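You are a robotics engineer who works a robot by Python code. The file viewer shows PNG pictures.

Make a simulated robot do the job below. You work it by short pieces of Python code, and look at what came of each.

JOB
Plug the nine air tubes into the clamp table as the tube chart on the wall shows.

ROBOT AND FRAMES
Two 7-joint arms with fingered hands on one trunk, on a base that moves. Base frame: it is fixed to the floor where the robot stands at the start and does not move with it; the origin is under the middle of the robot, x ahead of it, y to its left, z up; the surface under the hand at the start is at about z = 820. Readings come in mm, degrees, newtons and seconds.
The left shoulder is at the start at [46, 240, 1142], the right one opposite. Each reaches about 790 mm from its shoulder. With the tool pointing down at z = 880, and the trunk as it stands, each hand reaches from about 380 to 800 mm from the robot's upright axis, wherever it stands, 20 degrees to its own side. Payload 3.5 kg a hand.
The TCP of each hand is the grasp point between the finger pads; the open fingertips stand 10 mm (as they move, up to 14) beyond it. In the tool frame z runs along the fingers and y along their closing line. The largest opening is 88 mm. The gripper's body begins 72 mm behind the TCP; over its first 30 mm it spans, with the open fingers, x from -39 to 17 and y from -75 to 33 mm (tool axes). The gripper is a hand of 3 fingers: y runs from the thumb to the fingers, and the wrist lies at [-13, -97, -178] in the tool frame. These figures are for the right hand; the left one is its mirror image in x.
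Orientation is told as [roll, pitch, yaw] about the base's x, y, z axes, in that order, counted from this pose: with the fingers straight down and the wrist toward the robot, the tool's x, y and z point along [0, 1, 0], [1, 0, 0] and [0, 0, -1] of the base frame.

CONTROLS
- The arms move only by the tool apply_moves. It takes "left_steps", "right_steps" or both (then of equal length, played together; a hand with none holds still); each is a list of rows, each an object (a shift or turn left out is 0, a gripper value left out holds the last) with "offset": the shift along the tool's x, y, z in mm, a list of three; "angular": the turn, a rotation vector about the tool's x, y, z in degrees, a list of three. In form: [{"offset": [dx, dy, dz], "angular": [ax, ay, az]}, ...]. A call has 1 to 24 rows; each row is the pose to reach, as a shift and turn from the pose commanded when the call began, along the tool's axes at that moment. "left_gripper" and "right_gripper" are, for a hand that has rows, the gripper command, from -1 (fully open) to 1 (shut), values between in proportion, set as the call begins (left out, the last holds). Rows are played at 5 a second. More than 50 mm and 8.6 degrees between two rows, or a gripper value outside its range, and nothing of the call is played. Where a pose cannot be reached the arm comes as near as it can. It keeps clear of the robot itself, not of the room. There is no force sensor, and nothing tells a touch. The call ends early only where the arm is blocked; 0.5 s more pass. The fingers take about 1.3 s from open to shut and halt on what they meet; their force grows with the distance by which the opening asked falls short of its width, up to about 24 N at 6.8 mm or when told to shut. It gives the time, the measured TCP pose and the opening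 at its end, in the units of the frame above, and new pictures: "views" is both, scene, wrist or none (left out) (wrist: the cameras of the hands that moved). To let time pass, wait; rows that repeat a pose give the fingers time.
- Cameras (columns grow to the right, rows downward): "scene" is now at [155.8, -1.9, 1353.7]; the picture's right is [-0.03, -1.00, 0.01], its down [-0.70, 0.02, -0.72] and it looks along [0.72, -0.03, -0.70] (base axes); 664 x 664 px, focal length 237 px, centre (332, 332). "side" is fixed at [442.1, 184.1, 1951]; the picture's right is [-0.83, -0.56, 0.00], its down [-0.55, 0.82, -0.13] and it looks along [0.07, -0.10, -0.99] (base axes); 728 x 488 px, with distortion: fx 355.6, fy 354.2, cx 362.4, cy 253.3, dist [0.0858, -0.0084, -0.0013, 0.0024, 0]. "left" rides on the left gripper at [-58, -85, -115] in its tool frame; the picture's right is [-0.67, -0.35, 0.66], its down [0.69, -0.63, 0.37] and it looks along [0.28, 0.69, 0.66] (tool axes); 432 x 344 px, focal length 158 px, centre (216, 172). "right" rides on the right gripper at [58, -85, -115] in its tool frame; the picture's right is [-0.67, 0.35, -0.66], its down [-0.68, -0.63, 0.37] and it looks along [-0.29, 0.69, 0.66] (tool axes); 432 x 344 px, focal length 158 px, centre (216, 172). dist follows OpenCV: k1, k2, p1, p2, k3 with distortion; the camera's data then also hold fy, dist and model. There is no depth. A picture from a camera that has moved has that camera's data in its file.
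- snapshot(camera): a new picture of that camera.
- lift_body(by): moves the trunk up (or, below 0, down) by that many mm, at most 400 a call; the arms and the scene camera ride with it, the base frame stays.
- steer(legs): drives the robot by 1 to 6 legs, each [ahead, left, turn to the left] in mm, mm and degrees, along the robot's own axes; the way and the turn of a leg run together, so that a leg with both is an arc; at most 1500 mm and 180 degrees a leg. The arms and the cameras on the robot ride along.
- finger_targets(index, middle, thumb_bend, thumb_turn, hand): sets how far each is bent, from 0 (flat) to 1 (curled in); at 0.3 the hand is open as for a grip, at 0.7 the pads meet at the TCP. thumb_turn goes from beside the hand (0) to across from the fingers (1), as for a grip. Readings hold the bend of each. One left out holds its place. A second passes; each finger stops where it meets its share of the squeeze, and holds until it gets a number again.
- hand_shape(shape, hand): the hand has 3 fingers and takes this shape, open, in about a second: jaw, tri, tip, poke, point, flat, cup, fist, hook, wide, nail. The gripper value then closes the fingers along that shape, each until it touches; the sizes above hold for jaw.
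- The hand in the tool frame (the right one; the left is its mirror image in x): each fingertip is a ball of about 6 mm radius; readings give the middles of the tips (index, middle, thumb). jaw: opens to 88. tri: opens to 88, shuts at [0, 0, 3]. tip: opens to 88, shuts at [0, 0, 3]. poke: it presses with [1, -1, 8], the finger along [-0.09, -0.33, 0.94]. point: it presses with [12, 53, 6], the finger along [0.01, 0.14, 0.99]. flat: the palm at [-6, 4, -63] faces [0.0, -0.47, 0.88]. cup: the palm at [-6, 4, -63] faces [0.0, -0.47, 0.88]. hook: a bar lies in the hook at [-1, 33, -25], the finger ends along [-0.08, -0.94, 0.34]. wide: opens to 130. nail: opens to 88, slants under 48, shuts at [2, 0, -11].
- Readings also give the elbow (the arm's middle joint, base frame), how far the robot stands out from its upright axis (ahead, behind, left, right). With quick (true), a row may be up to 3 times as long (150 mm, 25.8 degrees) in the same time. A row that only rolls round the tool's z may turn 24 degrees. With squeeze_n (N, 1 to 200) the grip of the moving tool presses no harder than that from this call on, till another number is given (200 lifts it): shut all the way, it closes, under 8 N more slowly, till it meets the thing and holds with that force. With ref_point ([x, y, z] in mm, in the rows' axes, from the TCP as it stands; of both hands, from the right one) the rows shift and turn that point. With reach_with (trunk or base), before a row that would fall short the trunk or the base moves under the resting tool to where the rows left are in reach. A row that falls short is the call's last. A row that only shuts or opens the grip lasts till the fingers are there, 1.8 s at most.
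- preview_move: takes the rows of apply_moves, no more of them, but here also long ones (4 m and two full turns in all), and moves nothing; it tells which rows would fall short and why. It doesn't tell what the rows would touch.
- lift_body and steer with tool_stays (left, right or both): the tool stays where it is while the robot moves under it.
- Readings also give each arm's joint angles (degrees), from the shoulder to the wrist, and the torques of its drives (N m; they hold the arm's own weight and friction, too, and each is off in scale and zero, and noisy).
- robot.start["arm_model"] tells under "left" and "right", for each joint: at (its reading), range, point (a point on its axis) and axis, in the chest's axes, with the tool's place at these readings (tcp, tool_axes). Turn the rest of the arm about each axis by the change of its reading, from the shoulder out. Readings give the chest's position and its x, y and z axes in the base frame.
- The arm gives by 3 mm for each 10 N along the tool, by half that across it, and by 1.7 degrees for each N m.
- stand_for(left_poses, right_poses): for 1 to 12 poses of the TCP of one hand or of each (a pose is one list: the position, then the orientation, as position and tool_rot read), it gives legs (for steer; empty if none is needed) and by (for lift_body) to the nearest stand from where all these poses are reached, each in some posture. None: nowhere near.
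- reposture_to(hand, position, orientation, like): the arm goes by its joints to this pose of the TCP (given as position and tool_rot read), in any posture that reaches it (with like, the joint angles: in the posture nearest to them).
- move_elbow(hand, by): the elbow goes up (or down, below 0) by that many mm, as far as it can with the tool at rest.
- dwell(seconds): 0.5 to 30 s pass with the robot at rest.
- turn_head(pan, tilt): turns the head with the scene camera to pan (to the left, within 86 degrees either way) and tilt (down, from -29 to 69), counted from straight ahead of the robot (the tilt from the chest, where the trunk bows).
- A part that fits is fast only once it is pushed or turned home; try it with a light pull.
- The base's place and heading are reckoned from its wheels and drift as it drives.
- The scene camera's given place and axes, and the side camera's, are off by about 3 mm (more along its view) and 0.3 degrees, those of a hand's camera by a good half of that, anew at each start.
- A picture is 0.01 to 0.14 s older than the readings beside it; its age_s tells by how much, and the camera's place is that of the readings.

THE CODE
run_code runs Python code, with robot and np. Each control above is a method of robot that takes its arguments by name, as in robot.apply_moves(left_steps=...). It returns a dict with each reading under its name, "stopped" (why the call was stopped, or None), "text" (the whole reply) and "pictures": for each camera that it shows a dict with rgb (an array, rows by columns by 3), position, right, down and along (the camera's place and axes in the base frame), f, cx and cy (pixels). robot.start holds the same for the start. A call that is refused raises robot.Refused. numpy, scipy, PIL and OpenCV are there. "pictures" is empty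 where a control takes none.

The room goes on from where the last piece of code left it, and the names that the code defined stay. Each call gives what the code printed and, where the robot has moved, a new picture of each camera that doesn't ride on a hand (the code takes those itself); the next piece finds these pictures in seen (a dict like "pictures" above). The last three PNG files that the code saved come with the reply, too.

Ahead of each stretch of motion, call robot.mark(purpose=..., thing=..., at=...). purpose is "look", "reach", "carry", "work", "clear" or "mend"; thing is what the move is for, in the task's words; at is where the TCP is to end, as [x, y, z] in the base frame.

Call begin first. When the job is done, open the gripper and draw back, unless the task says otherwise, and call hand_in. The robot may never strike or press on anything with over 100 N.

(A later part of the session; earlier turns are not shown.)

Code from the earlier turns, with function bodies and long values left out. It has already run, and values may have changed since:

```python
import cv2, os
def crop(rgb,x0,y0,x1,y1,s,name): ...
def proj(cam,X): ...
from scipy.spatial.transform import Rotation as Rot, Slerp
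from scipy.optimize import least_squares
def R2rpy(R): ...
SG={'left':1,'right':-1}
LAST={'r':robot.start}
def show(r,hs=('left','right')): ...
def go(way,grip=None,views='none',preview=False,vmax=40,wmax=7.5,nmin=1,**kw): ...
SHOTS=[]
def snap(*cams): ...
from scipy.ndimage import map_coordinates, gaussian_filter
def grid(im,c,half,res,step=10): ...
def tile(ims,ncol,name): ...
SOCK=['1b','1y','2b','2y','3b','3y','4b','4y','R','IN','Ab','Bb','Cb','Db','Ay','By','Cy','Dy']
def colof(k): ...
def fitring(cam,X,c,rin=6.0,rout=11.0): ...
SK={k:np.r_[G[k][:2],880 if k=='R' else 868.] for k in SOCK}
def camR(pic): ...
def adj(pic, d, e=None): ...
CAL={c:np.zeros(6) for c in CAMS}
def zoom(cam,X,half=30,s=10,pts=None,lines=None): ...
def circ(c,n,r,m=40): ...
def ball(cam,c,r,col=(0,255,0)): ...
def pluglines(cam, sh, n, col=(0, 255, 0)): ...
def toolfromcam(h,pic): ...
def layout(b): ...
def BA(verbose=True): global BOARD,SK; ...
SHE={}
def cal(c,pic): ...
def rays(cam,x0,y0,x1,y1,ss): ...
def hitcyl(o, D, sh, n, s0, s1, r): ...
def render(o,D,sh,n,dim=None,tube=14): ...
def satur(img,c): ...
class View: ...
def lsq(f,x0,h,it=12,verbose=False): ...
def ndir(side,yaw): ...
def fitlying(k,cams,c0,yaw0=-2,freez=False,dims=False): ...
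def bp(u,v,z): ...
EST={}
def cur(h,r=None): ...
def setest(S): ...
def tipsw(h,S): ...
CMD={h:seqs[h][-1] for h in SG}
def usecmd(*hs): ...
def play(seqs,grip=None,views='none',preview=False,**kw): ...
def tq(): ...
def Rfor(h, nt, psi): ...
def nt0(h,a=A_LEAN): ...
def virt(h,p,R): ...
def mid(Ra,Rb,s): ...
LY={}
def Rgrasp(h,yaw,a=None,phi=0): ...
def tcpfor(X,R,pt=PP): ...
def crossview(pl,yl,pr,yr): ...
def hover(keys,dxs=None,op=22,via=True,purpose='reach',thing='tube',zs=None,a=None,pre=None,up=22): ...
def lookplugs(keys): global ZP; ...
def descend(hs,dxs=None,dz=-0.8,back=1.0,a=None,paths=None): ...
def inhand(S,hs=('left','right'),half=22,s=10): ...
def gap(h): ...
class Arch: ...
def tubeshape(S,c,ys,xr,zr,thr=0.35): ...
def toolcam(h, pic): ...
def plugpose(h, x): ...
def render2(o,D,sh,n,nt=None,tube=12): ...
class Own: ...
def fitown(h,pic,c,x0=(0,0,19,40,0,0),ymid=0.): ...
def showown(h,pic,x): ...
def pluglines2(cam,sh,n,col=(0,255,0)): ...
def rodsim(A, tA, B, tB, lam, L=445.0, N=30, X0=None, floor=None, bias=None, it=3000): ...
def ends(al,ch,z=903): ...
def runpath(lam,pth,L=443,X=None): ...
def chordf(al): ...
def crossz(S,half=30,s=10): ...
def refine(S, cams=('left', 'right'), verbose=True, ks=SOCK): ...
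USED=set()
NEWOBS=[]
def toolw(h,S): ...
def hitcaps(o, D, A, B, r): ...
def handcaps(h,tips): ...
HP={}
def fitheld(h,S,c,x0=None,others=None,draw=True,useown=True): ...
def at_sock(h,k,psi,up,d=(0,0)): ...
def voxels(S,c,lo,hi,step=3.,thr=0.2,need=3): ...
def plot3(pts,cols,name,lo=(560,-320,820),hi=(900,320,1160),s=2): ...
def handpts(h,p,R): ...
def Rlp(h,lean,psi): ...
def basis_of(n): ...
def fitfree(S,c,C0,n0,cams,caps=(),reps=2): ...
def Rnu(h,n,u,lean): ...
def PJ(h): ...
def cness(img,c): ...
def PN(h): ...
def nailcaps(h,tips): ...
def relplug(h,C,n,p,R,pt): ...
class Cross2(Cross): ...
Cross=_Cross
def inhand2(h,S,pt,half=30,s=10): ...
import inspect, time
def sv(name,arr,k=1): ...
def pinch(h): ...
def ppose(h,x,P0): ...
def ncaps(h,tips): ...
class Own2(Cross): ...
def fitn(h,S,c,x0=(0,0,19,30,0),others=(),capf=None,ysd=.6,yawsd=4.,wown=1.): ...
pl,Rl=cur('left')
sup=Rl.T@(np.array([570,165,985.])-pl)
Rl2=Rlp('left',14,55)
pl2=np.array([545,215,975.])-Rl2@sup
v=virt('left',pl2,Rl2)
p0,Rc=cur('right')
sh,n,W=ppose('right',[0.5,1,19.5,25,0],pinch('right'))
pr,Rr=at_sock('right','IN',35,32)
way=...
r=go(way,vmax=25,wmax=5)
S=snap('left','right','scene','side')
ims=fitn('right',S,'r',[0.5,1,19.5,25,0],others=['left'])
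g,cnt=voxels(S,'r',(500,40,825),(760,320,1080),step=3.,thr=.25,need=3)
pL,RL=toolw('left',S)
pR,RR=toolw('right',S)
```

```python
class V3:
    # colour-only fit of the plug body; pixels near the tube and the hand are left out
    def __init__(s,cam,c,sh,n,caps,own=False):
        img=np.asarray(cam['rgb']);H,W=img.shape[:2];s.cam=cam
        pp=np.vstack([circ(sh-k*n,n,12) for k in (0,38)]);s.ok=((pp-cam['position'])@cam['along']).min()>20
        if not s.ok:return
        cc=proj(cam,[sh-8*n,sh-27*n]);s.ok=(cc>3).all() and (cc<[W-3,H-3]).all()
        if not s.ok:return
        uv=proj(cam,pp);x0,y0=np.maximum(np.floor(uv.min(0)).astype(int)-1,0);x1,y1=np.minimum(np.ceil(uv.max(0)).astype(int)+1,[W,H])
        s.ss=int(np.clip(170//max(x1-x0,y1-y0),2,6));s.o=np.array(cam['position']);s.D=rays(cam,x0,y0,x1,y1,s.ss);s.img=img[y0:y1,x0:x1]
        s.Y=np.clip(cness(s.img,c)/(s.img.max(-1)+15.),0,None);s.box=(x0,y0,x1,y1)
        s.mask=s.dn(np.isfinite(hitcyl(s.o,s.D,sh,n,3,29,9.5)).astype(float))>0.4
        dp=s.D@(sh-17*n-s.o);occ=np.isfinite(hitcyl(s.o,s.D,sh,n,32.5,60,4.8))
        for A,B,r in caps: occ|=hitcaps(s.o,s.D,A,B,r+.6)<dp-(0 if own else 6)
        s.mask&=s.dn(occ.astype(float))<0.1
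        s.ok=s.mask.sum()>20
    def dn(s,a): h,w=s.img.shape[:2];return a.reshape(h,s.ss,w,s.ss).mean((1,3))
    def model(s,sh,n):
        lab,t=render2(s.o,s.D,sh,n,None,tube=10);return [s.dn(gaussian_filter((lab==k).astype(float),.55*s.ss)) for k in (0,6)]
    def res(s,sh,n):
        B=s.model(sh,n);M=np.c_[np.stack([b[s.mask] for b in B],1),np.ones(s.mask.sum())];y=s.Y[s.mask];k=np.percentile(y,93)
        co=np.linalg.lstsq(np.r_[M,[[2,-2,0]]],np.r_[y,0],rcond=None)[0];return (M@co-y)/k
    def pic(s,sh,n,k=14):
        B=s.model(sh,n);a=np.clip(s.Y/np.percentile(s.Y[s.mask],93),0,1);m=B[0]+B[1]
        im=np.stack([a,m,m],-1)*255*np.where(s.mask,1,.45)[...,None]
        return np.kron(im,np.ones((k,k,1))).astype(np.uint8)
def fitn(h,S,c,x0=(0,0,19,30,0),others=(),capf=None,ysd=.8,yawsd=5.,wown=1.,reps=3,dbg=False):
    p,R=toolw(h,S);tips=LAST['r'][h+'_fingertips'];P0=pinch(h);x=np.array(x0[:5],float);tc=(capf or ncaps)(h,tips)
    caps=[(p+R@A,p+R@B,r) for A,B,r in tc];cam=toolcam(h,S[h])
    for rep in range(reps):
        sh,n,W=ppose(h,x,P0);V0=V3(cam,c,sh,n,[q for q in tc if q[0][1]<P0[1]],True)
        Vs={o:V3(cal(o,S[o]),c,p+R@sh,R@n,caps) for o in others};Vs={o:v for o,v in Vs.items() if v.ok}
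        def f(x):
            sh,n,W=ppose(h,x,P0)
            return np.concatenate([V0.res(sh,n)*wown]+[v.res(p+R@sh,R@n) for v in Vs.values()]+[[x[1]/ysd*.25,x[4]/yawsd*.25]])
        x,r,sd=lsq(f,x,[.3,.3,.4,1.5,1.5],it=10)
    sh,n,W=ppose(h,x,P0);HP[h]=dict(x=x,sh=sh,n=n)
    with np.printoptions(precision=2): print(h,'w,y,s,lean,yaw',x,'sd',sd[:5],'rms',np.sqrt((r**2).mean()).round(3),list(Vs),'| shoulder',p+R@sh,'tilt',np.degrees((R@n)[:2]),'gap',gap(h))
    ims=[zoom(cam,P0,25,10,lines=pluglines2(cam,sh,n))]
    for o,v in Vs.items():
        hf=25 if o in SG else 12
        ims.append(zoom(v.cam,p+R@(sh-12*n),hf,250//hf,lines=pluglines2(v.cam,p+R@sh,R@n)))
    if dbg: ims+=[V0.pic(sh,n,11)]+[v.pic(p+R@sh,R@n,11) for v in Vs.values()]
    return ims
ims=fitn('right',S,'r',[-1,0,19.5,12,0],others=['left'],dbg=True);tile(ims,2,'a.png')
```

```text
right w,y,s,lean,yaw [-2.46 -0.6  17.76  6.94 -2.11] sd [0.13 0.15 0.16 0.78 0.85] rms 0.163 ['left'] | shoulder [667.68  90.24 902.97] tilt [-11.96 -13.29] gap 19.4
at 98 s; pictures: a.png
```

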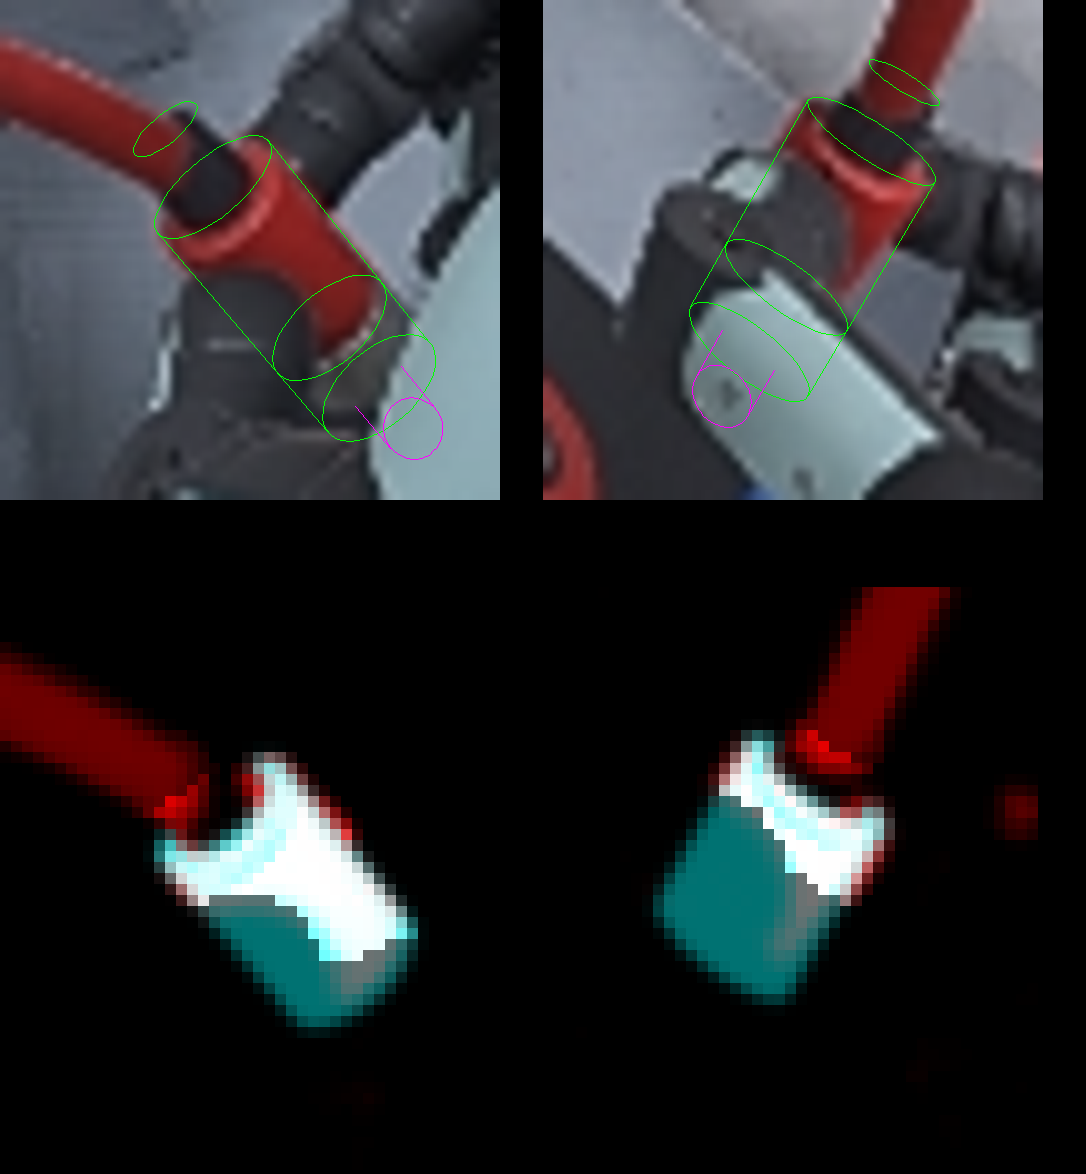

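```python
NOSE=9.5
def nose_at(h,k,psi,up,d=(0,0),dlean=0.):
    x=HP[h]['x'];n=ppose(h,[0,0,0,x[3]+dlean,x[4]],np.zeros(3))[1];R=Rfor(h,n,psi)
    return SK[k]+[d[0],d[1],up]-R@(HP[h]['sh']+NOSE*HP[h]['n']),R
setest(S);print(cur('right')[0],CMD['right'][0])
p1,R1=nose_at('right','IN',42,7,dlean=4)
robot.mark(purpose='carry',thing='red tube, plug for IN',at=[float(x) for x in p1])
r=go({'right':[(p1,R1)]},vmax=12,wmax=4.5);show(r,['right']);tq()
S=snap('left','right');refine(S)
print('track',toolw('right',S)[0]-p1)
ims=fitn('right',S,'r',HP['right']['x'],others=['left']);tile(ims,2,'a.png')
sv('b.png',np.hstack([S['left']['rgb'],S['right']['rgb']]),1.8)
p,R=toolw('right',S);print('nose',p+R@(HP['right']['sh']+NOSE*HP['right']['n'])-SK['IN'])
```

```text
[679.  102.2 912.7] [678.7 100.6 913.7]
t 100.4 stopped None chest [62.1, 1.1, 1143.7]
right [682.5, 102.1, 899.1] [79.0, -2.2, -41.6] open 5.9 tips [[3.0, 8.4, -9.3], [-7.0, -1.5, -48.9], [3.0, -11.3, -12.7]] elb [306.8, -188.1, 916.6] q [48.1, 0.5, -42.9, 69.5, -32.2, -52.1, 169.7]
torques {'left': [6.33, 1.89, 1.94, 5.38, -0.37, 0.24, -0.21], 'right': [12.13, -1.99, 2.84, 5.21, -0.37, 0.1, 0.0]}
left rings ['2b', 'R'] e [ 1.28 -1.03  0.19 -0.02 -0.04 -0.01] rms 0.05
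right rings ['3b', '4b', 'Db'] e [ 2.23  0.64  0.61  0.03 -0.03 -0.04] rms 0.06
track [-0.5 -2.  -0.7]
right w,y,s,lean,yaw [-0.44  0.98 16.99 13.12 -7.55] sd [0.08 0.11 0.13 0.48 0.67] rms 0.127 ['left'] | shoulder [675.52  95.55 886.11] tilt [-2.63  4.92] gap 20.0
nose [1.5 2.1 7.9]
at 102 s; pictures: scene, side, a.png, b.png
```

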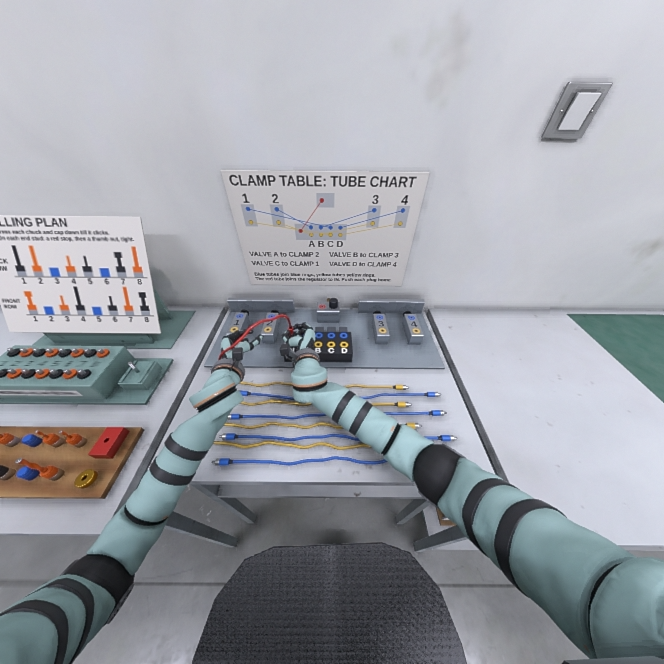

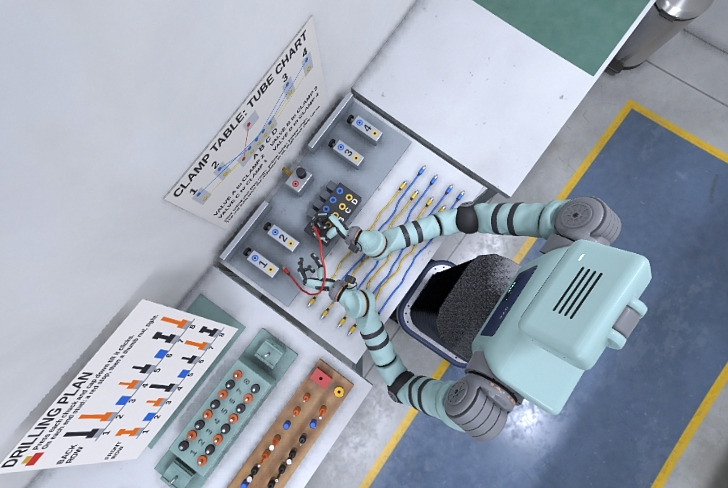

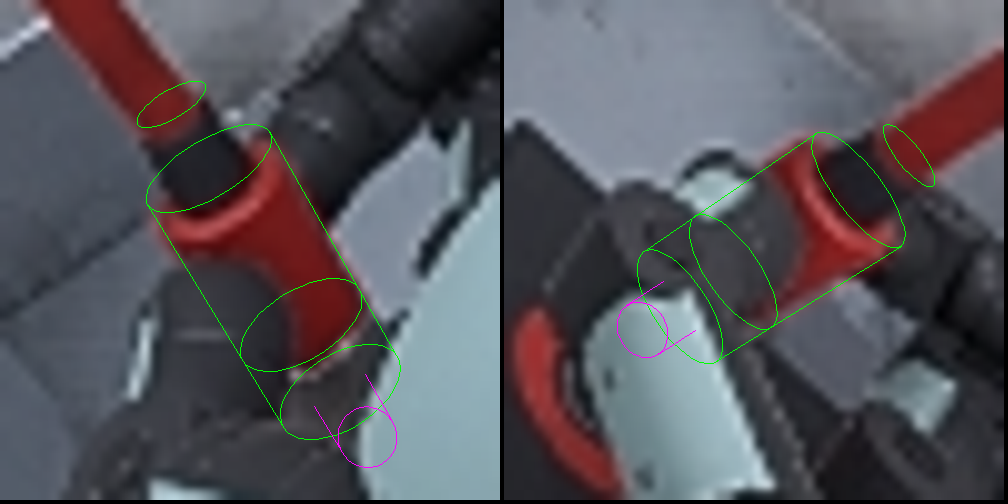

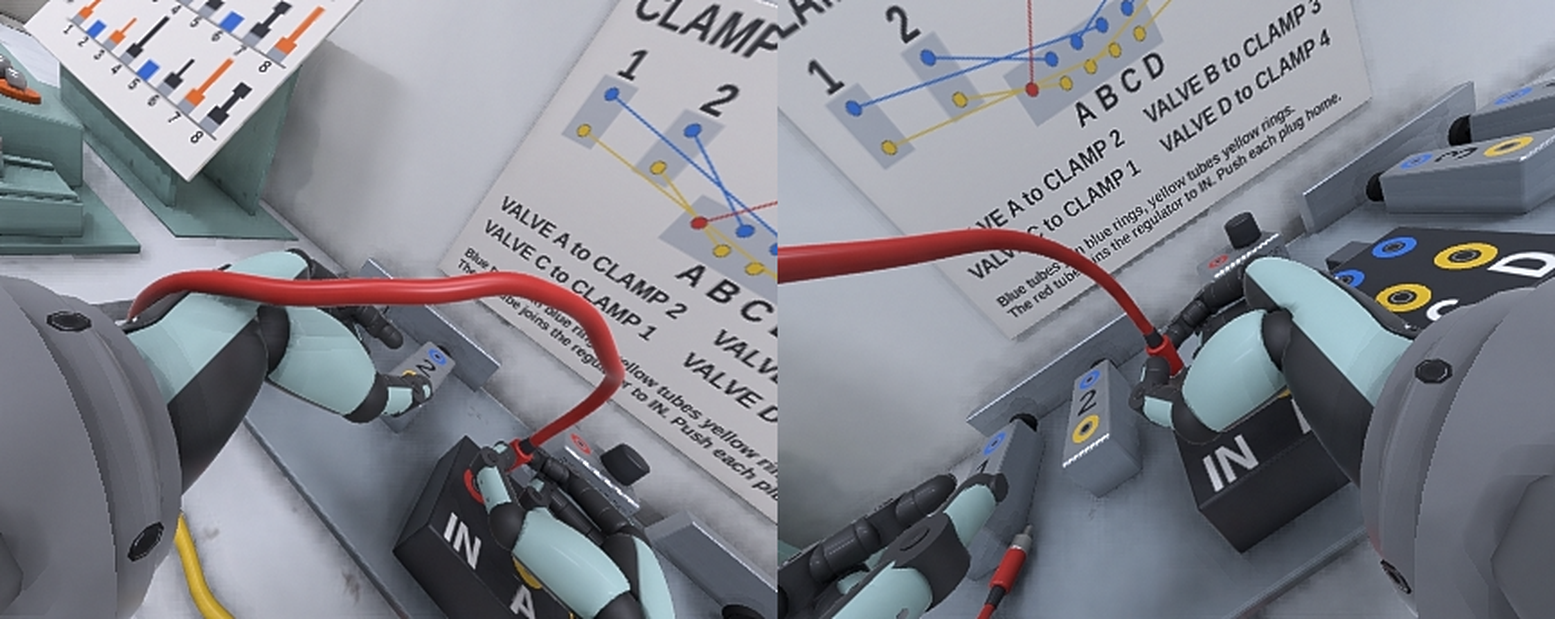

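```python
def refine(S,cams=('left','right'),verbose=True,ks=SOCK,thr=0.965):
    for c in cams:
        if c not in S: continue
        pic=S[c];e=np.zeros(6);ob=[]
        for ps in range(2):
            cam=adj(pic,CAL[c],e);ob=[]
            for k in ks:
                if k in USED: continue
                f=fitring(cam,SK[k],colof(k))
                if f and f['cc']>(thr if ps else thr-.01) and f['amp']>25 and np.linalg.norm(f['uv']-proj(cam,SK[k])[0])<(1.0 if ps else 3.5): ob.append(dict(c=c,pic=pic,k=k,uv=f['uv'],cc=f['cc']))
            if not ob: break
            def res(e): return np.r_[((proj(adj(pic,CAL[c],e),[SK[o['k']] for o in ob])-np.array([o['uv'] for o in ob]))/0.08).ravel(),e/np.array([.9,.9,.6,.08,.08,.08])]
            s=least_squares(res,e,loss='soft_l1',f_scale=2.);e=s.x
        if not ob:
            if verbose: print(c,'no rings')
            continue
        SHE[id(pic)]=e;NEWOBS.extend(ob)
        if verbose:
            with np.printoptions(precision=2): print(c,'rings',[o['k'] for o in ob],'e',e,'rms',(np.sqrt((s.fun[:-6]**2).mean())*.08).round(2))
refine(S)
for c in ('left','right'):
    cam=cal(c,S[c])
    for k in SOCK:
        f=fitring(cam,SK[k],colof(k))
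        if f: print(c,k,round(f['cc'],3),round(f['amp']),np.round(f['uv']-proj(cam,SK[k])[0],2).tolist())
ims=fitn('right',S,'r',HP['right']['x'],others=['left'],dbg=True);tile(ims,2,'a.png')
p,R=toolw('right',S);print('nose',p+R@(HP['right']['sh']+NOSE*HP['right']['n'])-SK['IN'], 'track',p-p1,R2rpy(R),R2rpy(R1))
```

```text
left rings ['2b', 'R'] e [ 1.49 -1.12  0.16 -0.02 -0.03 -0.01] rms 0.02
right rings ['1b', '2b', '2y', '3b', '3y', '4b', 'R', 'Db', 'Dy'] e [ 1.62  0.97  1.35  0.14 -0.05 -0.02] rms 0.02
left 1b -0.265 -2 [-2.05, -1.22]
left 1y 0.754 31 [-3.36, -3.87]
left 2b 0.989 132 [-0.04, -0.02]
left 2y 0.555 136 [-1.1, -2.81]
left R 0.979 140 [0.01, 0.02]
left IN 0.666 197 [-3.21, 0.49]
left Ab 0.938 39 [6.9, 12.41]
left Bb 0.785 83 [0.67, 0.46]
left Ay 0.455 33 [-0.55, 0.1]
right 1b 0.986 114 [0.02, -0.0]
right 1y 0.792 8 [-4.98, 6.63]
right 2b 0.987 123 [0.02, -0.03]
right 2y 0.973 163 [-0.0, 0.04]
right 3b 0.979 115 [-0.0, 0.03]
right 3y 0.967 153 [0.01, -0.02]
right 4b 0.98 107 [-0.02, -0.02]
right R 0.986 151 [-0.02, 0.01]
right IN 0.78 32 [-6.8, 6.94]
right Ab 0.533 5 [-1.83, -1.0]
right Bb 0.898 54 [12.21, -2.4]
right Cb 0.607 71 [-0.01, 0.0]
right Db 0.981 130 [0.03, -0.01]
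right Ay 0.284 6 [-5.1, 6.68]
right By nan 0 [7.55, -0.82]
right Cy 0.937 163 [0.36, -0.19]
right Dy 0.98 174 [0.0, 0.02]
right w,y,s,lean,yaw [-0.7   0.73 16.94 13.04 -7.79] sd [0.07 0.11 0.14 0.47 0.71] rms 0.123 ['left'] | shoulder [674.51  96.11 886.96] tilt [-2.85  5.13] gap 20.0
nose [0.5 2.7 8.8] track [-1.1 -1.4  0.1] [ 78.9  -2.2 -41.7] [ 79.1  -2.1 -41.6]
at 102 s; pictures: a.png
```

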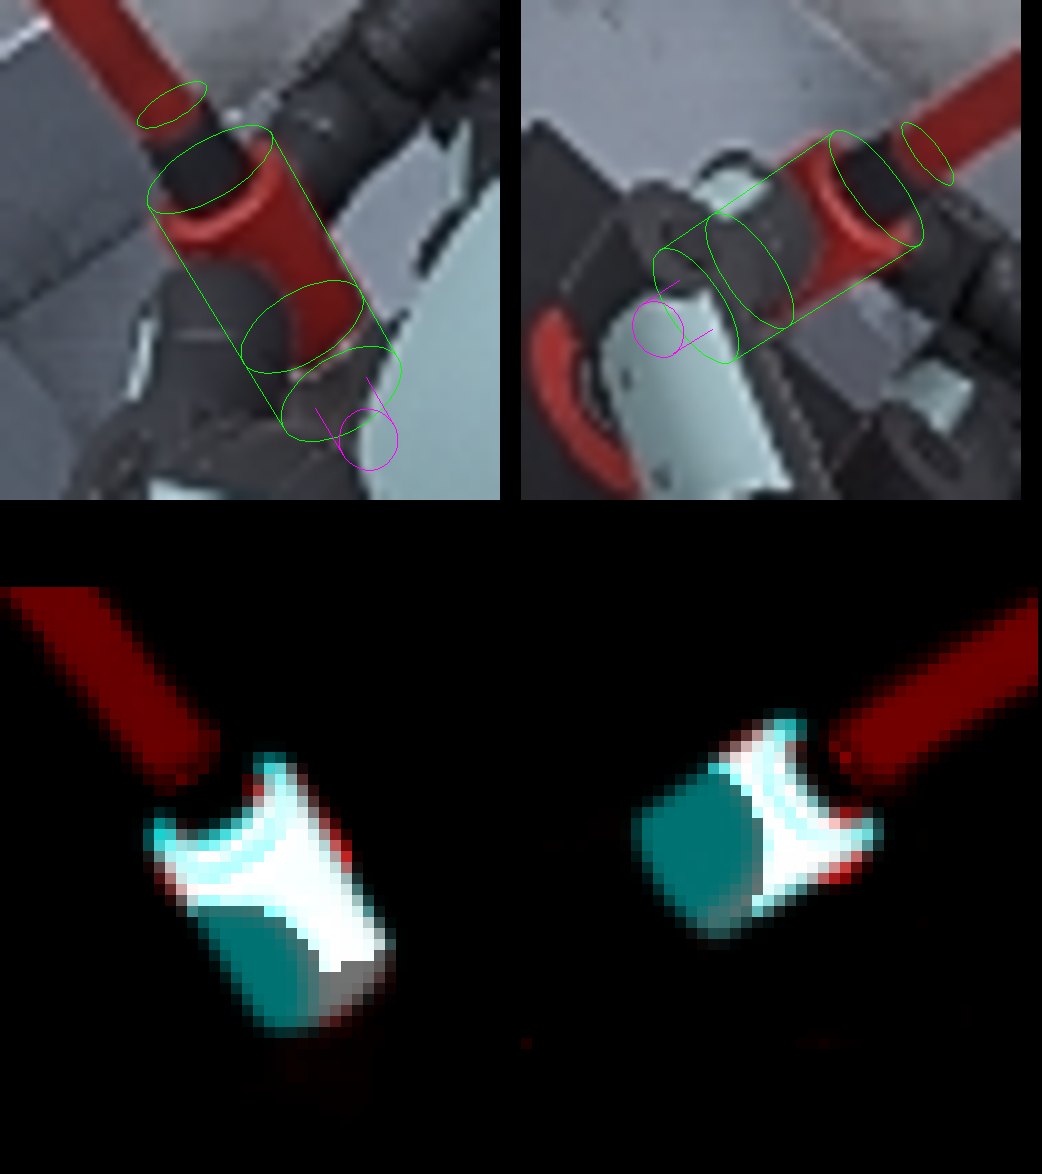

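```python
setest(S);p,R=cur('right');nz=HP['right']['sh']+NOSE*HP['right']['n']
Rt=Rfor('right',HP['right']['n'],38);Rm=mid(R,Rt,.6)
seq=[(SK['IN']+[0,0,z]-Rm@nz,Rm) for z in (5,2,-1,-4)]
print(play({'right':seq},preview=True)['text'][:200])
robot.mark(purpose='work',thing='red tube, plug into IN',at=[float(x) for x in seq[-1][0]])
r=play({'right':seq});show(r,['right']);tq()
S=snap('left','right');refine(S)
p,R=toolw('right',S);print('track',p-seq[-1][0],R2rpy(R),R2rpy(Rm))
ims=fitn('right',S,'r',HP['right']['x'],others=['left']);tile(ims,2,'a.png')
print('nose',p+R@(HP['right']['sh']+NOSE*HP['right']['n'])-SK['IN'])
```

```text
every row is in reach
right fingertips at the last pose, as now bent (base frame): [[680.0, 89.0, 891.0], [649.0, 64.0, 888.0], [666.0, 99.0, 889.0]]
t 107.2 stopped None chest [59.8, 1.0, 1143.5]
right [681.2, 100.6, 889.2] [77.9, -5.5, -38.5] open 6.8 tips [[3.1, 6.6, -11.2], [-7.0, -1.5, -48.9], [1.9, -10.8, -11.9]] elb [310.2, -197.7, 916.3] q [48.3, 2.6, -45.0, 68.6, -34.7, -48.1, 169.4]
torques {'left': [6.73, 1.57, 1.79, 5.13, -0.42, 0.33, -0.23], 'right': [7.58, -0.76, 1.14, 1.54, 0.65, 0.07, -0.26]}
left rings ['2b'] e [-0.31 -1.47 -0.27 -0.02  0.03 -0.04] rms 0.01
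right rings ['1b', '2b', '2y', '3b', 'R', 'Db', 'Dy'] e [ 0.46  0.47  1.55  0.04 -0.04 -0.01] rms 0.02
track [-0.4  0.2  3.6] [ 77.9  -5.5 -38.5] [ 77.8  -5.6 -38.4]
right w,y,s,lean,yaw [-3.28  0.11 16.55 11.57 -4.07] sd [0.06 0.09 0.11 0.36 0.51] rms 0.119 ['left'] | shoulder [670.98  91.46 877.74] tilt [ 0.81 -1.35] gap 17.5
nose [-2.5 -3.1 -0.5]
at 107 s; pictures: scene, side, a.png
```

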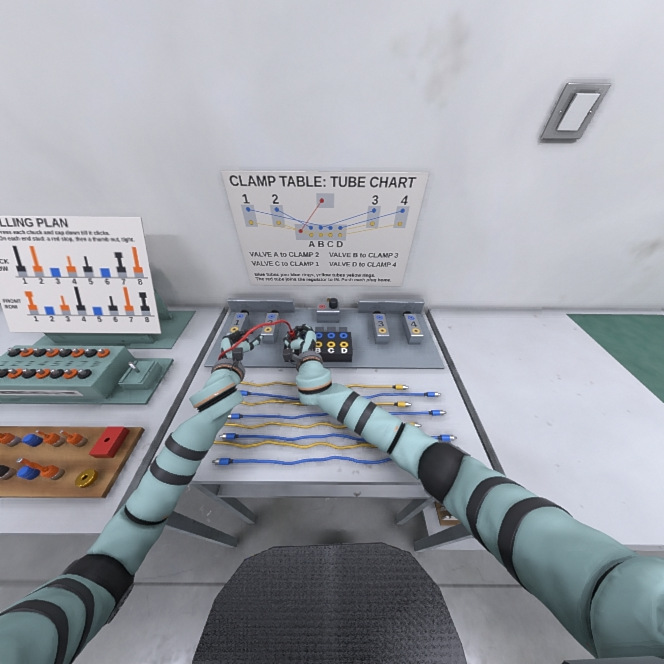

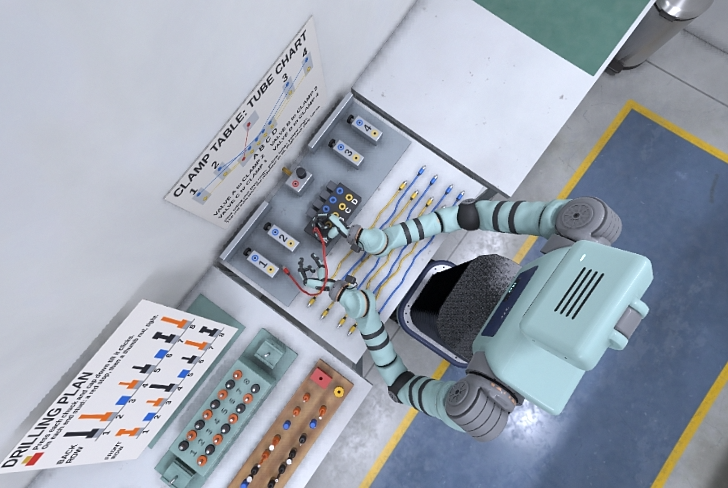

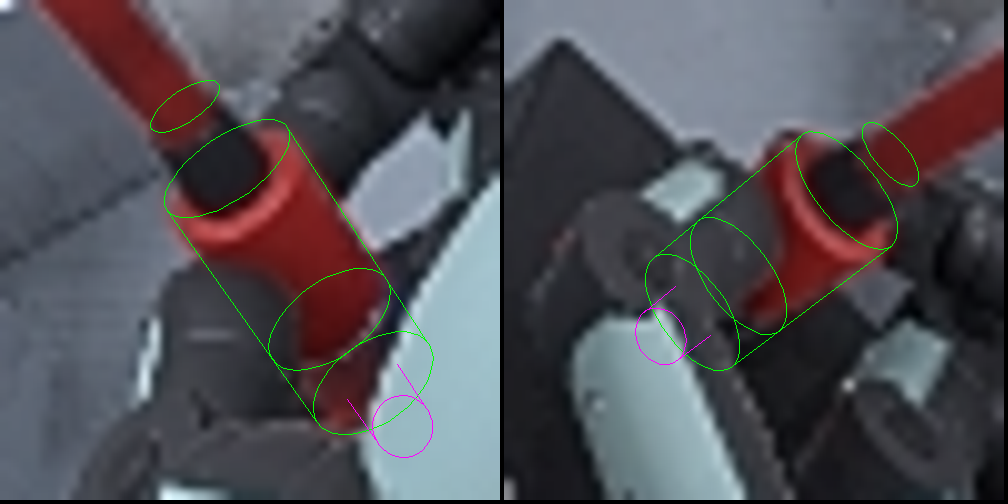

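```python
usecmd('right');p0,Rc=cur('right')
seq=[(p0+[0,0,5.5],Rc),(p0+[2.5,3.1,6],Rc)]
robot.mark(purpose='work',thing='red tube, plug into IN',at=[float(x) for x in seq[-1][0]])
r=play({'right':seq});show(r,['right']);tq()
def look(h,c,k,others=None,dbg=False,capf=None):
    global S
    others=others if others is not None else ['left' if h=='right' else 'right']
    S=snap(h,*others);refine(S,[q for q in S if q in SG])
    p,R=toolw(h,S);print('track',p-CMD[h][0],'rot err',Rot.from_matrix(R@CMD[h][1].T).as_rotvec(degrees=True))
    ims=fitn(h,S,c,HP[h]['x'],others=others,dbg=dbg,capf=capf);tile(ims,2,'a.png')
    nz=p+R@(HP[h]['sh']+NOSE*HP[h]['n'])-SK[k]
    with np.printoptions(precision=2): print('in tool',HP[h]['sh']-17*HP[h]['n'],'nose',nz)
    return nz
nz=look('right','r','IN')
```

```text
t 108.3 stopped None chest [61.9, 1.2, 1144.1]
right [684.1, 102.9, 892.6] [77.8, -5.4, -38.5] open 7.1 tips [[4.1, 7.1, -12.6], [-7.0, -1.5, -48.9], [0.9, -11.1, -12.0]] elb [314.2, -194.4, 915.9] q [48.9, 2.2, -44.6, 68.0, -34.3, -48.1, 168.9]
torques {'left': [6.72, 1.52, 1.69, 5.3, -0.43, 0.36, -0.24], 'right': [11.88, -2.11, 3.11, 5.01, -0.38, 0.05, 0.03]}
right rings ['1b', '2b', '2y', '3b', 'R', 'Db', 'Cy', 'Dy'] e [ 0.25  0.75  0.65  0.05 -0.11 -0.05] rms 0.03
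left rings ['2b', 'R'] e [ 0.16 -1.27 -0.18  0.01  0.02 -0.04] rms 0.02
track [ 0.8 -0.4 -0.1] rot err [ 0.1  0.1 -0.2]
right w,y,s,lean,yaw [-3.08  0.32 17.87 11.37 -0.12] sd [0.06 0.09 0.12 0.39 0.57] rms 0.125 ['left'] | shoulder [675.5   92.51 879.07] tilt [ 3.62 -3.98] gap 18.5
in tool [  1.04  -1.68 -15.15] nose [ 2.52 -2.44  0.86]
at 110 s; pictures: scene, side, a.png
```

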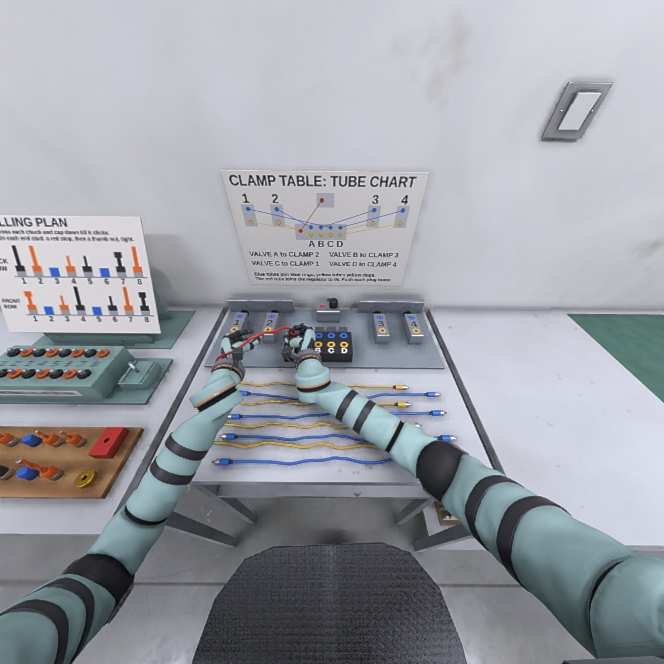

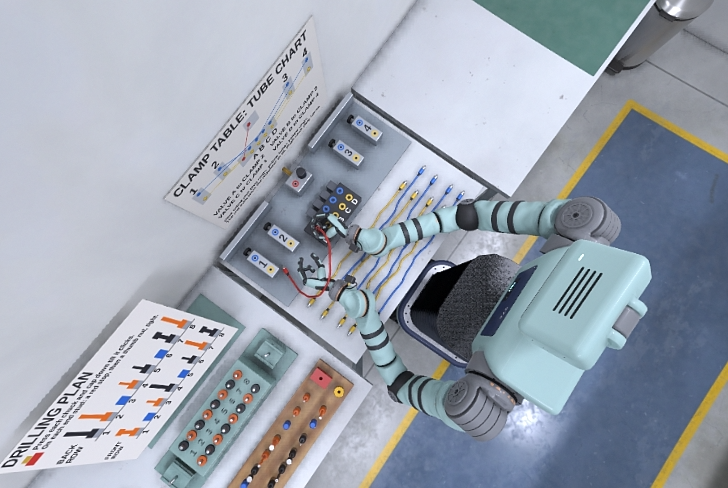

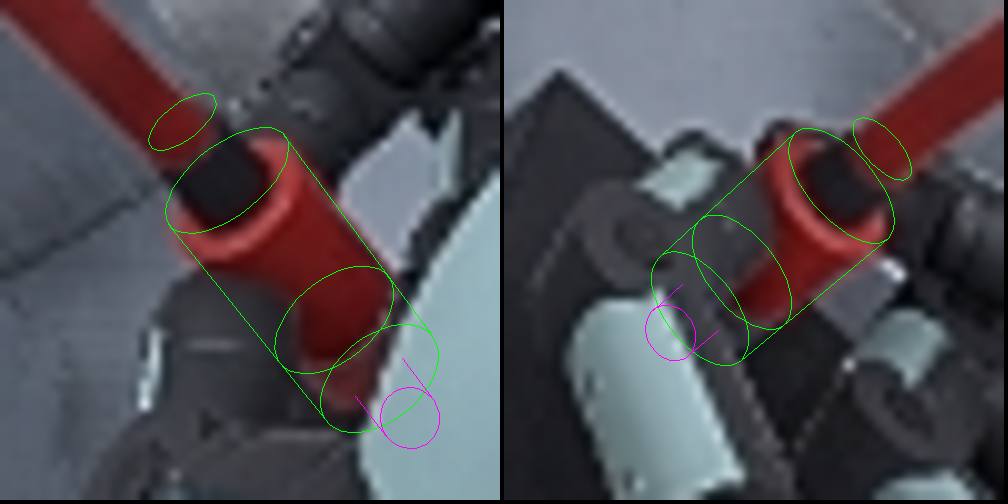

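```python
print(len(SHOTS))
cand=[]
for i,sx in enumerate(SHOTS):
    if sx['cam'] not in SG: continue
    cam=cal(sx['cam'],sx['pic'])
    for k,(c,yaw) in LY.items():
        if k[0]=='r': continue
        d=np.array(c)-cam['position'];z=d@cam['along']
        if z<30: continue
        u,v=proj(cam,c)[0]
        if 25<u<407 and 25<v<319:
            n=ndir(k[-1],yaw);L=np.linalg.norm(np.diff(proj(cam,[c-9*n,c+9*n]),axis=0))
            cand.append((round(L,1),round(np.linalg.norm(d)),i,k))
cand.sort(reverse=True);print(cand[:40])
ims=[];seenk=set()
for L,d,i,k in cand:
    key=(k,d//6)
    if key in seenk: continue
    seenk.add(key);cam=cal(SHOTS[i]['cam'],SHOTS[i]['pic']);ims.append(zoom(cam,LY[k][0],36,5))
    if len(ims)==12: break
tile(ims,4,'a.png')
```

```text
126
[(np.float64(49.7), 88, 27, 'y2R'), (np.float64(47.2), 68, 29, 'y2R'), (np.float64(46.0), 68, 31, 'y2R'), (np.float64(45.9), 92, 33, 'y2R'), (np.float64(41.2), 98, 38, 'b1L'), (np.float64(40.0), 111, 11, 'y1R'), (np.float64(39.3), 95, 42, 'b1L'), (np.float64(39.2), 95, 44, 'b1L'), (np.float64(35.8), 98, 13, 'y1R'), (np.float64(35.7), 96, 15, 'y1R'), (np.float64(35.6), 95, 17, 'y1R'), (np.float64(35.6), 87, 40, 'b1L'), (np.float64(29.3), 93, 29, 'y1R'), (np.float64(29.1), 108, 27, 'y1R'), (np.float64(28.8), 93, 31, 'y1R'), (np.float64(27.6), 112, 33, 'y1R'), (np.float64(20.6), 233, 7, 'y1R'), (np.float64(20.1), 126, 39, 'y2R'), (np.float64(19.9), 142, 11, 'b1R'), (np.float64(19.8), 248, 7, 'b2R'), (np.float64(19.0), 123, 43, 'y2R'), (np.float64(18.9), 123, 45, 'y2R'), (np.float64(18.1), 252, 109, 'y1R'), (np.float64(18.0), 255, 109, 'b1L'), (np.float64(17.9), 250, 110, 'y1R'), (np.float64(17.8), 196, 47, 'y1R'), (np.float64(17.8), 149, 10, 'b1L'), (np.float64(17.5), 117, 41, 'y2R'), (np.float64(17.4),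 247, 106, 'y1R'), (np.float64(17.4), 131, 13, 'b1R'), (np.float64(17.3), 251, 6, 'y3L'), (np.float64(17.3), 230, 6, 'b1L'), (np.float64(17.3), 139, 27, 'b2R'), (np.float64(17.3), 128, 15, 'b1R'), (np.float64(17.1), 129, 17, 'b1R'), (np.float64(16.8), 144, 33, 'b2R'), (np.float64(16.6), 263, 115, 'y1R'), (np.float64(16.6), 263, 111, 'y1R'), (np.float64(16.5), 265, 115, 'b1L'), (np.float64(16.5), 265, 111, 'b1L')]
at 110 s; pictures: a.png
```

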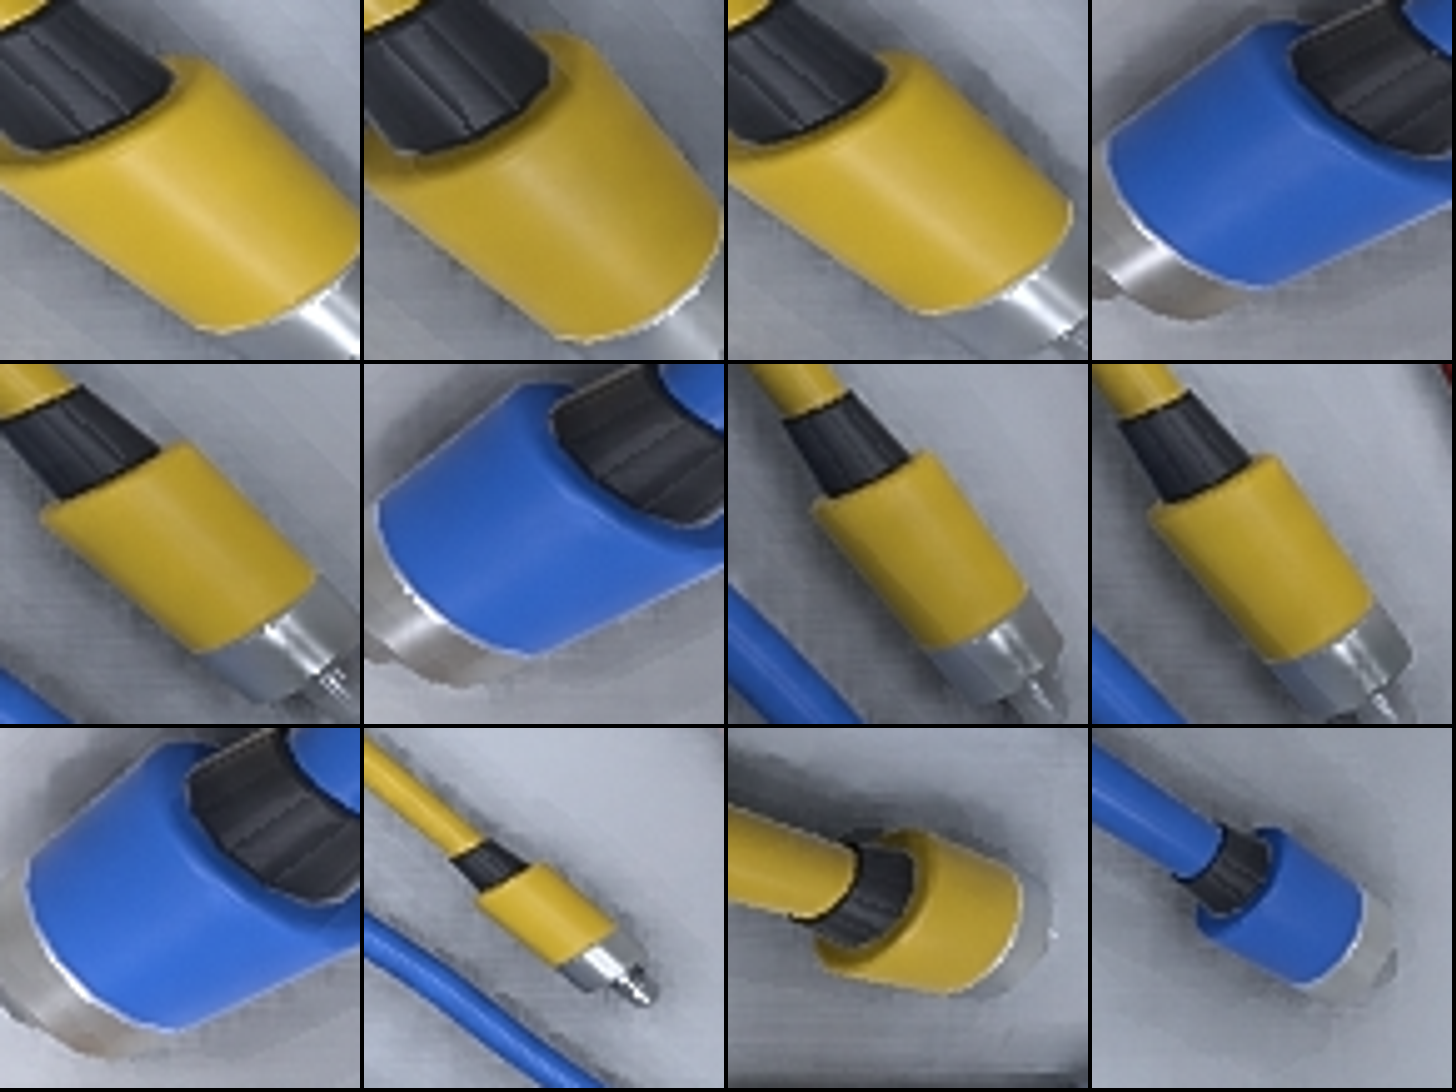

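```python
PD=dict(r=6.4,s0=8.3,s1=26.6,f=0.9,rb0=4.7,rb1=3.5,lb=7.0,rt=3.0)
def chroma(img,c):
    r,g,b=[img[...,i].astype(float) for i in range(3)]
    if c=='r': return np.maximum(r-g,-10)+6
    if c=='y': return np.maximum(g-b,-12)+6
    return np.maximum(b-g,-4)-6
def rplug(o,D,sh,n,d=None,tube=14,nt=None):
    # returns label (0 side,1 fillet,2 top,3 boot,4 tube,5 collar,-1 none), depth, radial unit vector
    d=d or PD;w=o-sh;so=-(w@n);sD=-(D@n);wp=w+so*n;Dp=D+sD[...,None]*n
    A=(Dp*Dp).sum(-1);B=Dp@wp;C=wp@wp;r,s1,f=d['r'],d['s1'],d['f'];q=f*0.2929
    prim=[(d['s0'],r,s1-f,r,0),(s1-f,r,s1-q,r-q,1),(s1-q,r-q,s1,r-f,1),(s1,d['rb0'],s1+d['lb'],d['rb1'],3),(0,r,d['s0'],r,5),(s1+d['lb'],d['rt'],s1+d['lb']+tube,d['rt'],4)]
    T=np.full(A.shape,np.inf);L=np.full(A.shape,-1)
    for sa,ra,sb,rb,l in prim:
        k=(rb-ra)/(sb-sa);r0=ra+k*(so-sa);r1=k*sD;a=A-r1*r1;b=B-r0*r1;c=C-r0*r0;disc=b*b-a*c;ok=disc>0;sq=np.sqrt(np.where(ok,disc,0))
        for t in ((-b-sq)/a,(-b+sq)/a) if k else ((-b-sq)/a,):
            s=so+t*sD;g=ok&(s>=sa)&(s<=sb)&(t<T)&(t>0);T=np.where(g,t,T);L=np.where(g,l,L)
    sDn=np.where(np.abs(sD)<1e-9,1e-9,sD)
    for s,rr,l in ((s1,r-f,2),(s1+d['lb'],d['rb1'],3),(0,r,5),(s1+d['lb']+tube,d['rt'],4)):
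        t=(s-so)/sDn;g=(A*t*t+2*B*t+C<rr*rr)&(t<T)&(t>0);T=np.where(g,t,T);L=np.where(g,l,L)
    U=wp+np.where(L>=0,T,0)[...,None]*Dp;U/=np.linalg.norm(U,axis=-1,keepdims=True)+1e-9
    return L,T,U
class V4:
    def __init__(s,cam,c,sh,n,caps=(),own=False,blur=.5,marg=3.,rings=True,tubelen=0.,res=130):
        img=np.asarray(cam['rgb']);H,W=img.shape[:2];s.cam=cam;s.blur=blur
        pp=np.vstack([circ(sh-k*n,n,7.5+marg) for k in (4,37+tubelen)]);s.ok=((pp-cam['position'])@cam['along']).min()>20
        if not s.ok:return
        cc=proj(cam,[sh-8*n,sh-27*n]);s.ok=(cc>3).all() and (cc<[W-3,H-3]).all()
        if not s.ok:return
        uv=proj(cam,pp);x0,y0=np.maximum(np.floor(uv.min(0)).astype(int)-1,0);x1,y1=np.minimum(np.ceil(uv.max(0)).astype(int)+1,[W,H])
        s.ss=int(np.clip(round(res*1.4/max(x1-x0,y1-y0)),2,7));s.o=np.array(cam['position']);s.D=rays(cam,x0,y0,x1,y1,s.ss);s.img=img[y0:y1,x0:x1];s.box=(x0,y0,x1,y1)
        s.Y=chroma(s.img,c)
        s.mask=s.dn(np.isfinite(hitcyl(s.o,s.D,sh,n,8.3-marg*.6,27+marg+tubelen,6.4+marg)).astype(float))>0.4
        dp=s.D@(sh-17*n-s.o);occ=np.isfinite(hitcyl(s.o,s.D,sh,n,33.6+tubelen,70,4.4)) if tubelen<1 else np.zeros(dp.shape,bool)
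        for A,B,r in caps: occ|=hitcaps(s.o,s.D,A,B,r+.5)<dp-(0 if own else 6)
        s.mask&=s.dn(occ.astype(float))<0.1
        s.a=np.cross(n,sh-s.o);s.a/=np.linalg.norm(s.a);s.b=np.cross(n,s.a);s.w=np.ones(s.mask.sum())
        s.ok=s.mask.sum()>20
        if s.ok: s.k=np.percentile(s.Y[s.mask],90);s.ok=s.k>20
    def dn(s,a): h,w=s.img.shape[:2];return a.reshape(h,s.ss,w,s.ss).mean((1,3))
    def basis(s,sh,n,d=None):
        L,T,U=rplug(s.o,s.D,sh,n,d);ua=U@s.a;ub=U@s.b;body=(L==0)|(L==1)
        Z=[body|(L==2),body*ua,body*ub,body*(ua*ua-.33),body*ua*ub,L==1,L==2,(L==2)*ua,(L==2)*ub,L==4,L==5,L==3]
        Z=np.stack(Z,-1).astype(np.float32);h,w=s.img.shape[:2];sg=s.blur*s.ss
        Z=cv2.GaussianBlur(Z,(0,0),sg);return cv2.resize(Z,(w,h),interpolation=cv2.INTER_AREA)
    REG=np.array([0,.6,.6,1.5,1.5,1.,.8,1.5,1.5,.3,.8,3.,2.])
    def fit(s,sh,n,d=None):
        B=s.basis(sh,n,d);M=np.c_[B[s.mask],np.ones(s.mask.sum())];y=s.Y[s.mask]/s.k;pr=np.zeros(13);pr[9]=1
        co=np.linalg.lstsq(np.r_[M*s.w[:,None],np.diag(s.REG)],np.r_[y*s.w,s.REG*pr],rcond=None)[0];return B,M@co-y,co,pr
    def res(s,sh,n,d=None):
        B,r,co,pr=s.fit(sh,n,d);return np.r_[r*s.w,s.REG*(co-pr)]
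    def rew(s,sh,n,d=None,sc=.12):
        r=s.fit(sh,n,d)[1];s.w=1/np.sqrt(1+(r/sc)**2)
    def pic(s,sh,n,d=None,k=10):
        B,r,co,pr=s.fit(sh,n,d);m=B@co[:-1]+co[-1];a=s.Y/s.k
        im=np.clip(np.stack([a,m,m],-1)*200+20,0,255)*np.where(s.mask,1,.45)[...,None]
        return np.kron(im,np.ones((k,k,1))).astype(np.uint8)
views=[(27,'y2R'),(29,'y2R'),(38,'b1L'),(11,'y1R'),(42,'b1L'),(13,'y1R'),(40,'b1L'),(29,'y1R')]
keys=['r','s1','f','rb0','rb1','lb','rt'];outs=[];ims=[]
t0=time.time()
for i,k in views:
    cam=cal(SHOTS[i]['cam'],SHOTS[i]['pic']);C0=np.array(LY[k][0],float);n0=ndir(k[-1],LY[k][1]);a,b=basis_of(n0)
    def un(x):
        m=n0+np.radians(x[3])*a+np.radians(x[4])*b;m/=np.linalg.norm(m);d=dict(PD);d.update(zip(keys,x[5:]));return C0+x[:3]+17.5*m,m,d
    x=np.r_[np.zeros(5),[PD[q] for q in keys]]
    for rep in range(2):
        V=V4(cam,k[0],*un(x)[:2],tubelen=7,marg=2.5)
        if not V.ok: break
        if rep: V.rew(*un(x))
        x,r,sd=lsq(lambda x:np.r_[V.res(*un(x)),x[2]/.7*.5,x[0]/2*.3,x[1]/2*.3],x,[.15,.15,.15,.6,.6,.1,.15,.15,.15,.15,.15,.1],it=8)
    if V.ok:
        with np.printoptions(precision=2): print(i,k,x,np.sqrt((r**2).mean()).round(3),round(time.time()-t0))
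        outs.append(x);ims.append(V.pic(*un(x),k=3))
print(keys,np.median(outs,0)[5:].round(2).tolist());tile(ims,4,'a.png')
```

```text
27 y2R [-0.1  -1.15  0.24 -2.03 -0.76  6.26 26.62  0.64  4.31  4.85  7.65  2.75] 0.049 8
29 y2R [ 0.59 -1.12 -0.34 -0.25 -0.34  6.31 26.29  0.62  4.34  4.18  7.73  2.77] 0.046 24
38 b1L [ 1.2  -2.16 -0.14  2.83  0.04  6.2  26.29  0.66  4.2   4.25  7.65  2.69] 0.038 32
11 y1R [ 0.35 -0.12  0.24 -0.29  1.13  6.28 26.35  0.52  2.95  3.65  7.64  2.74] 0.043 38
42 b1L [ 1.27 -2.05 -0.22 -0.46 -0.16  6.26 25.69  0.56  4.32  3.61  7.51  2.67] 0.04 46
13 y1R [ 0.74 -0.68  0.13 -1.44  0.68  6.25 26.52  0.71  6.01  2.48  7.23  2.68] 0.045 51
40 b1L [ 0.87 -1.94 -0.25  0.58 -0.07  6.32 25.97  0.53  4.3   4.1   7.86  2.7 ] 0.039 60
29 y1R [ 0.08 -0.44 -0.03 -2.37 -0.61  6.39 26.45  1.09  3.84  7.1   7.64  2.55] 0.044 64
['r', 's1', 'f', 'rb0', 'rb1', 'lb', 'rt'] [6.27, 26.32, 0.63, 4.3, 4.14, 7.65, 2.69]
at 110 s; pictures: a.png
```

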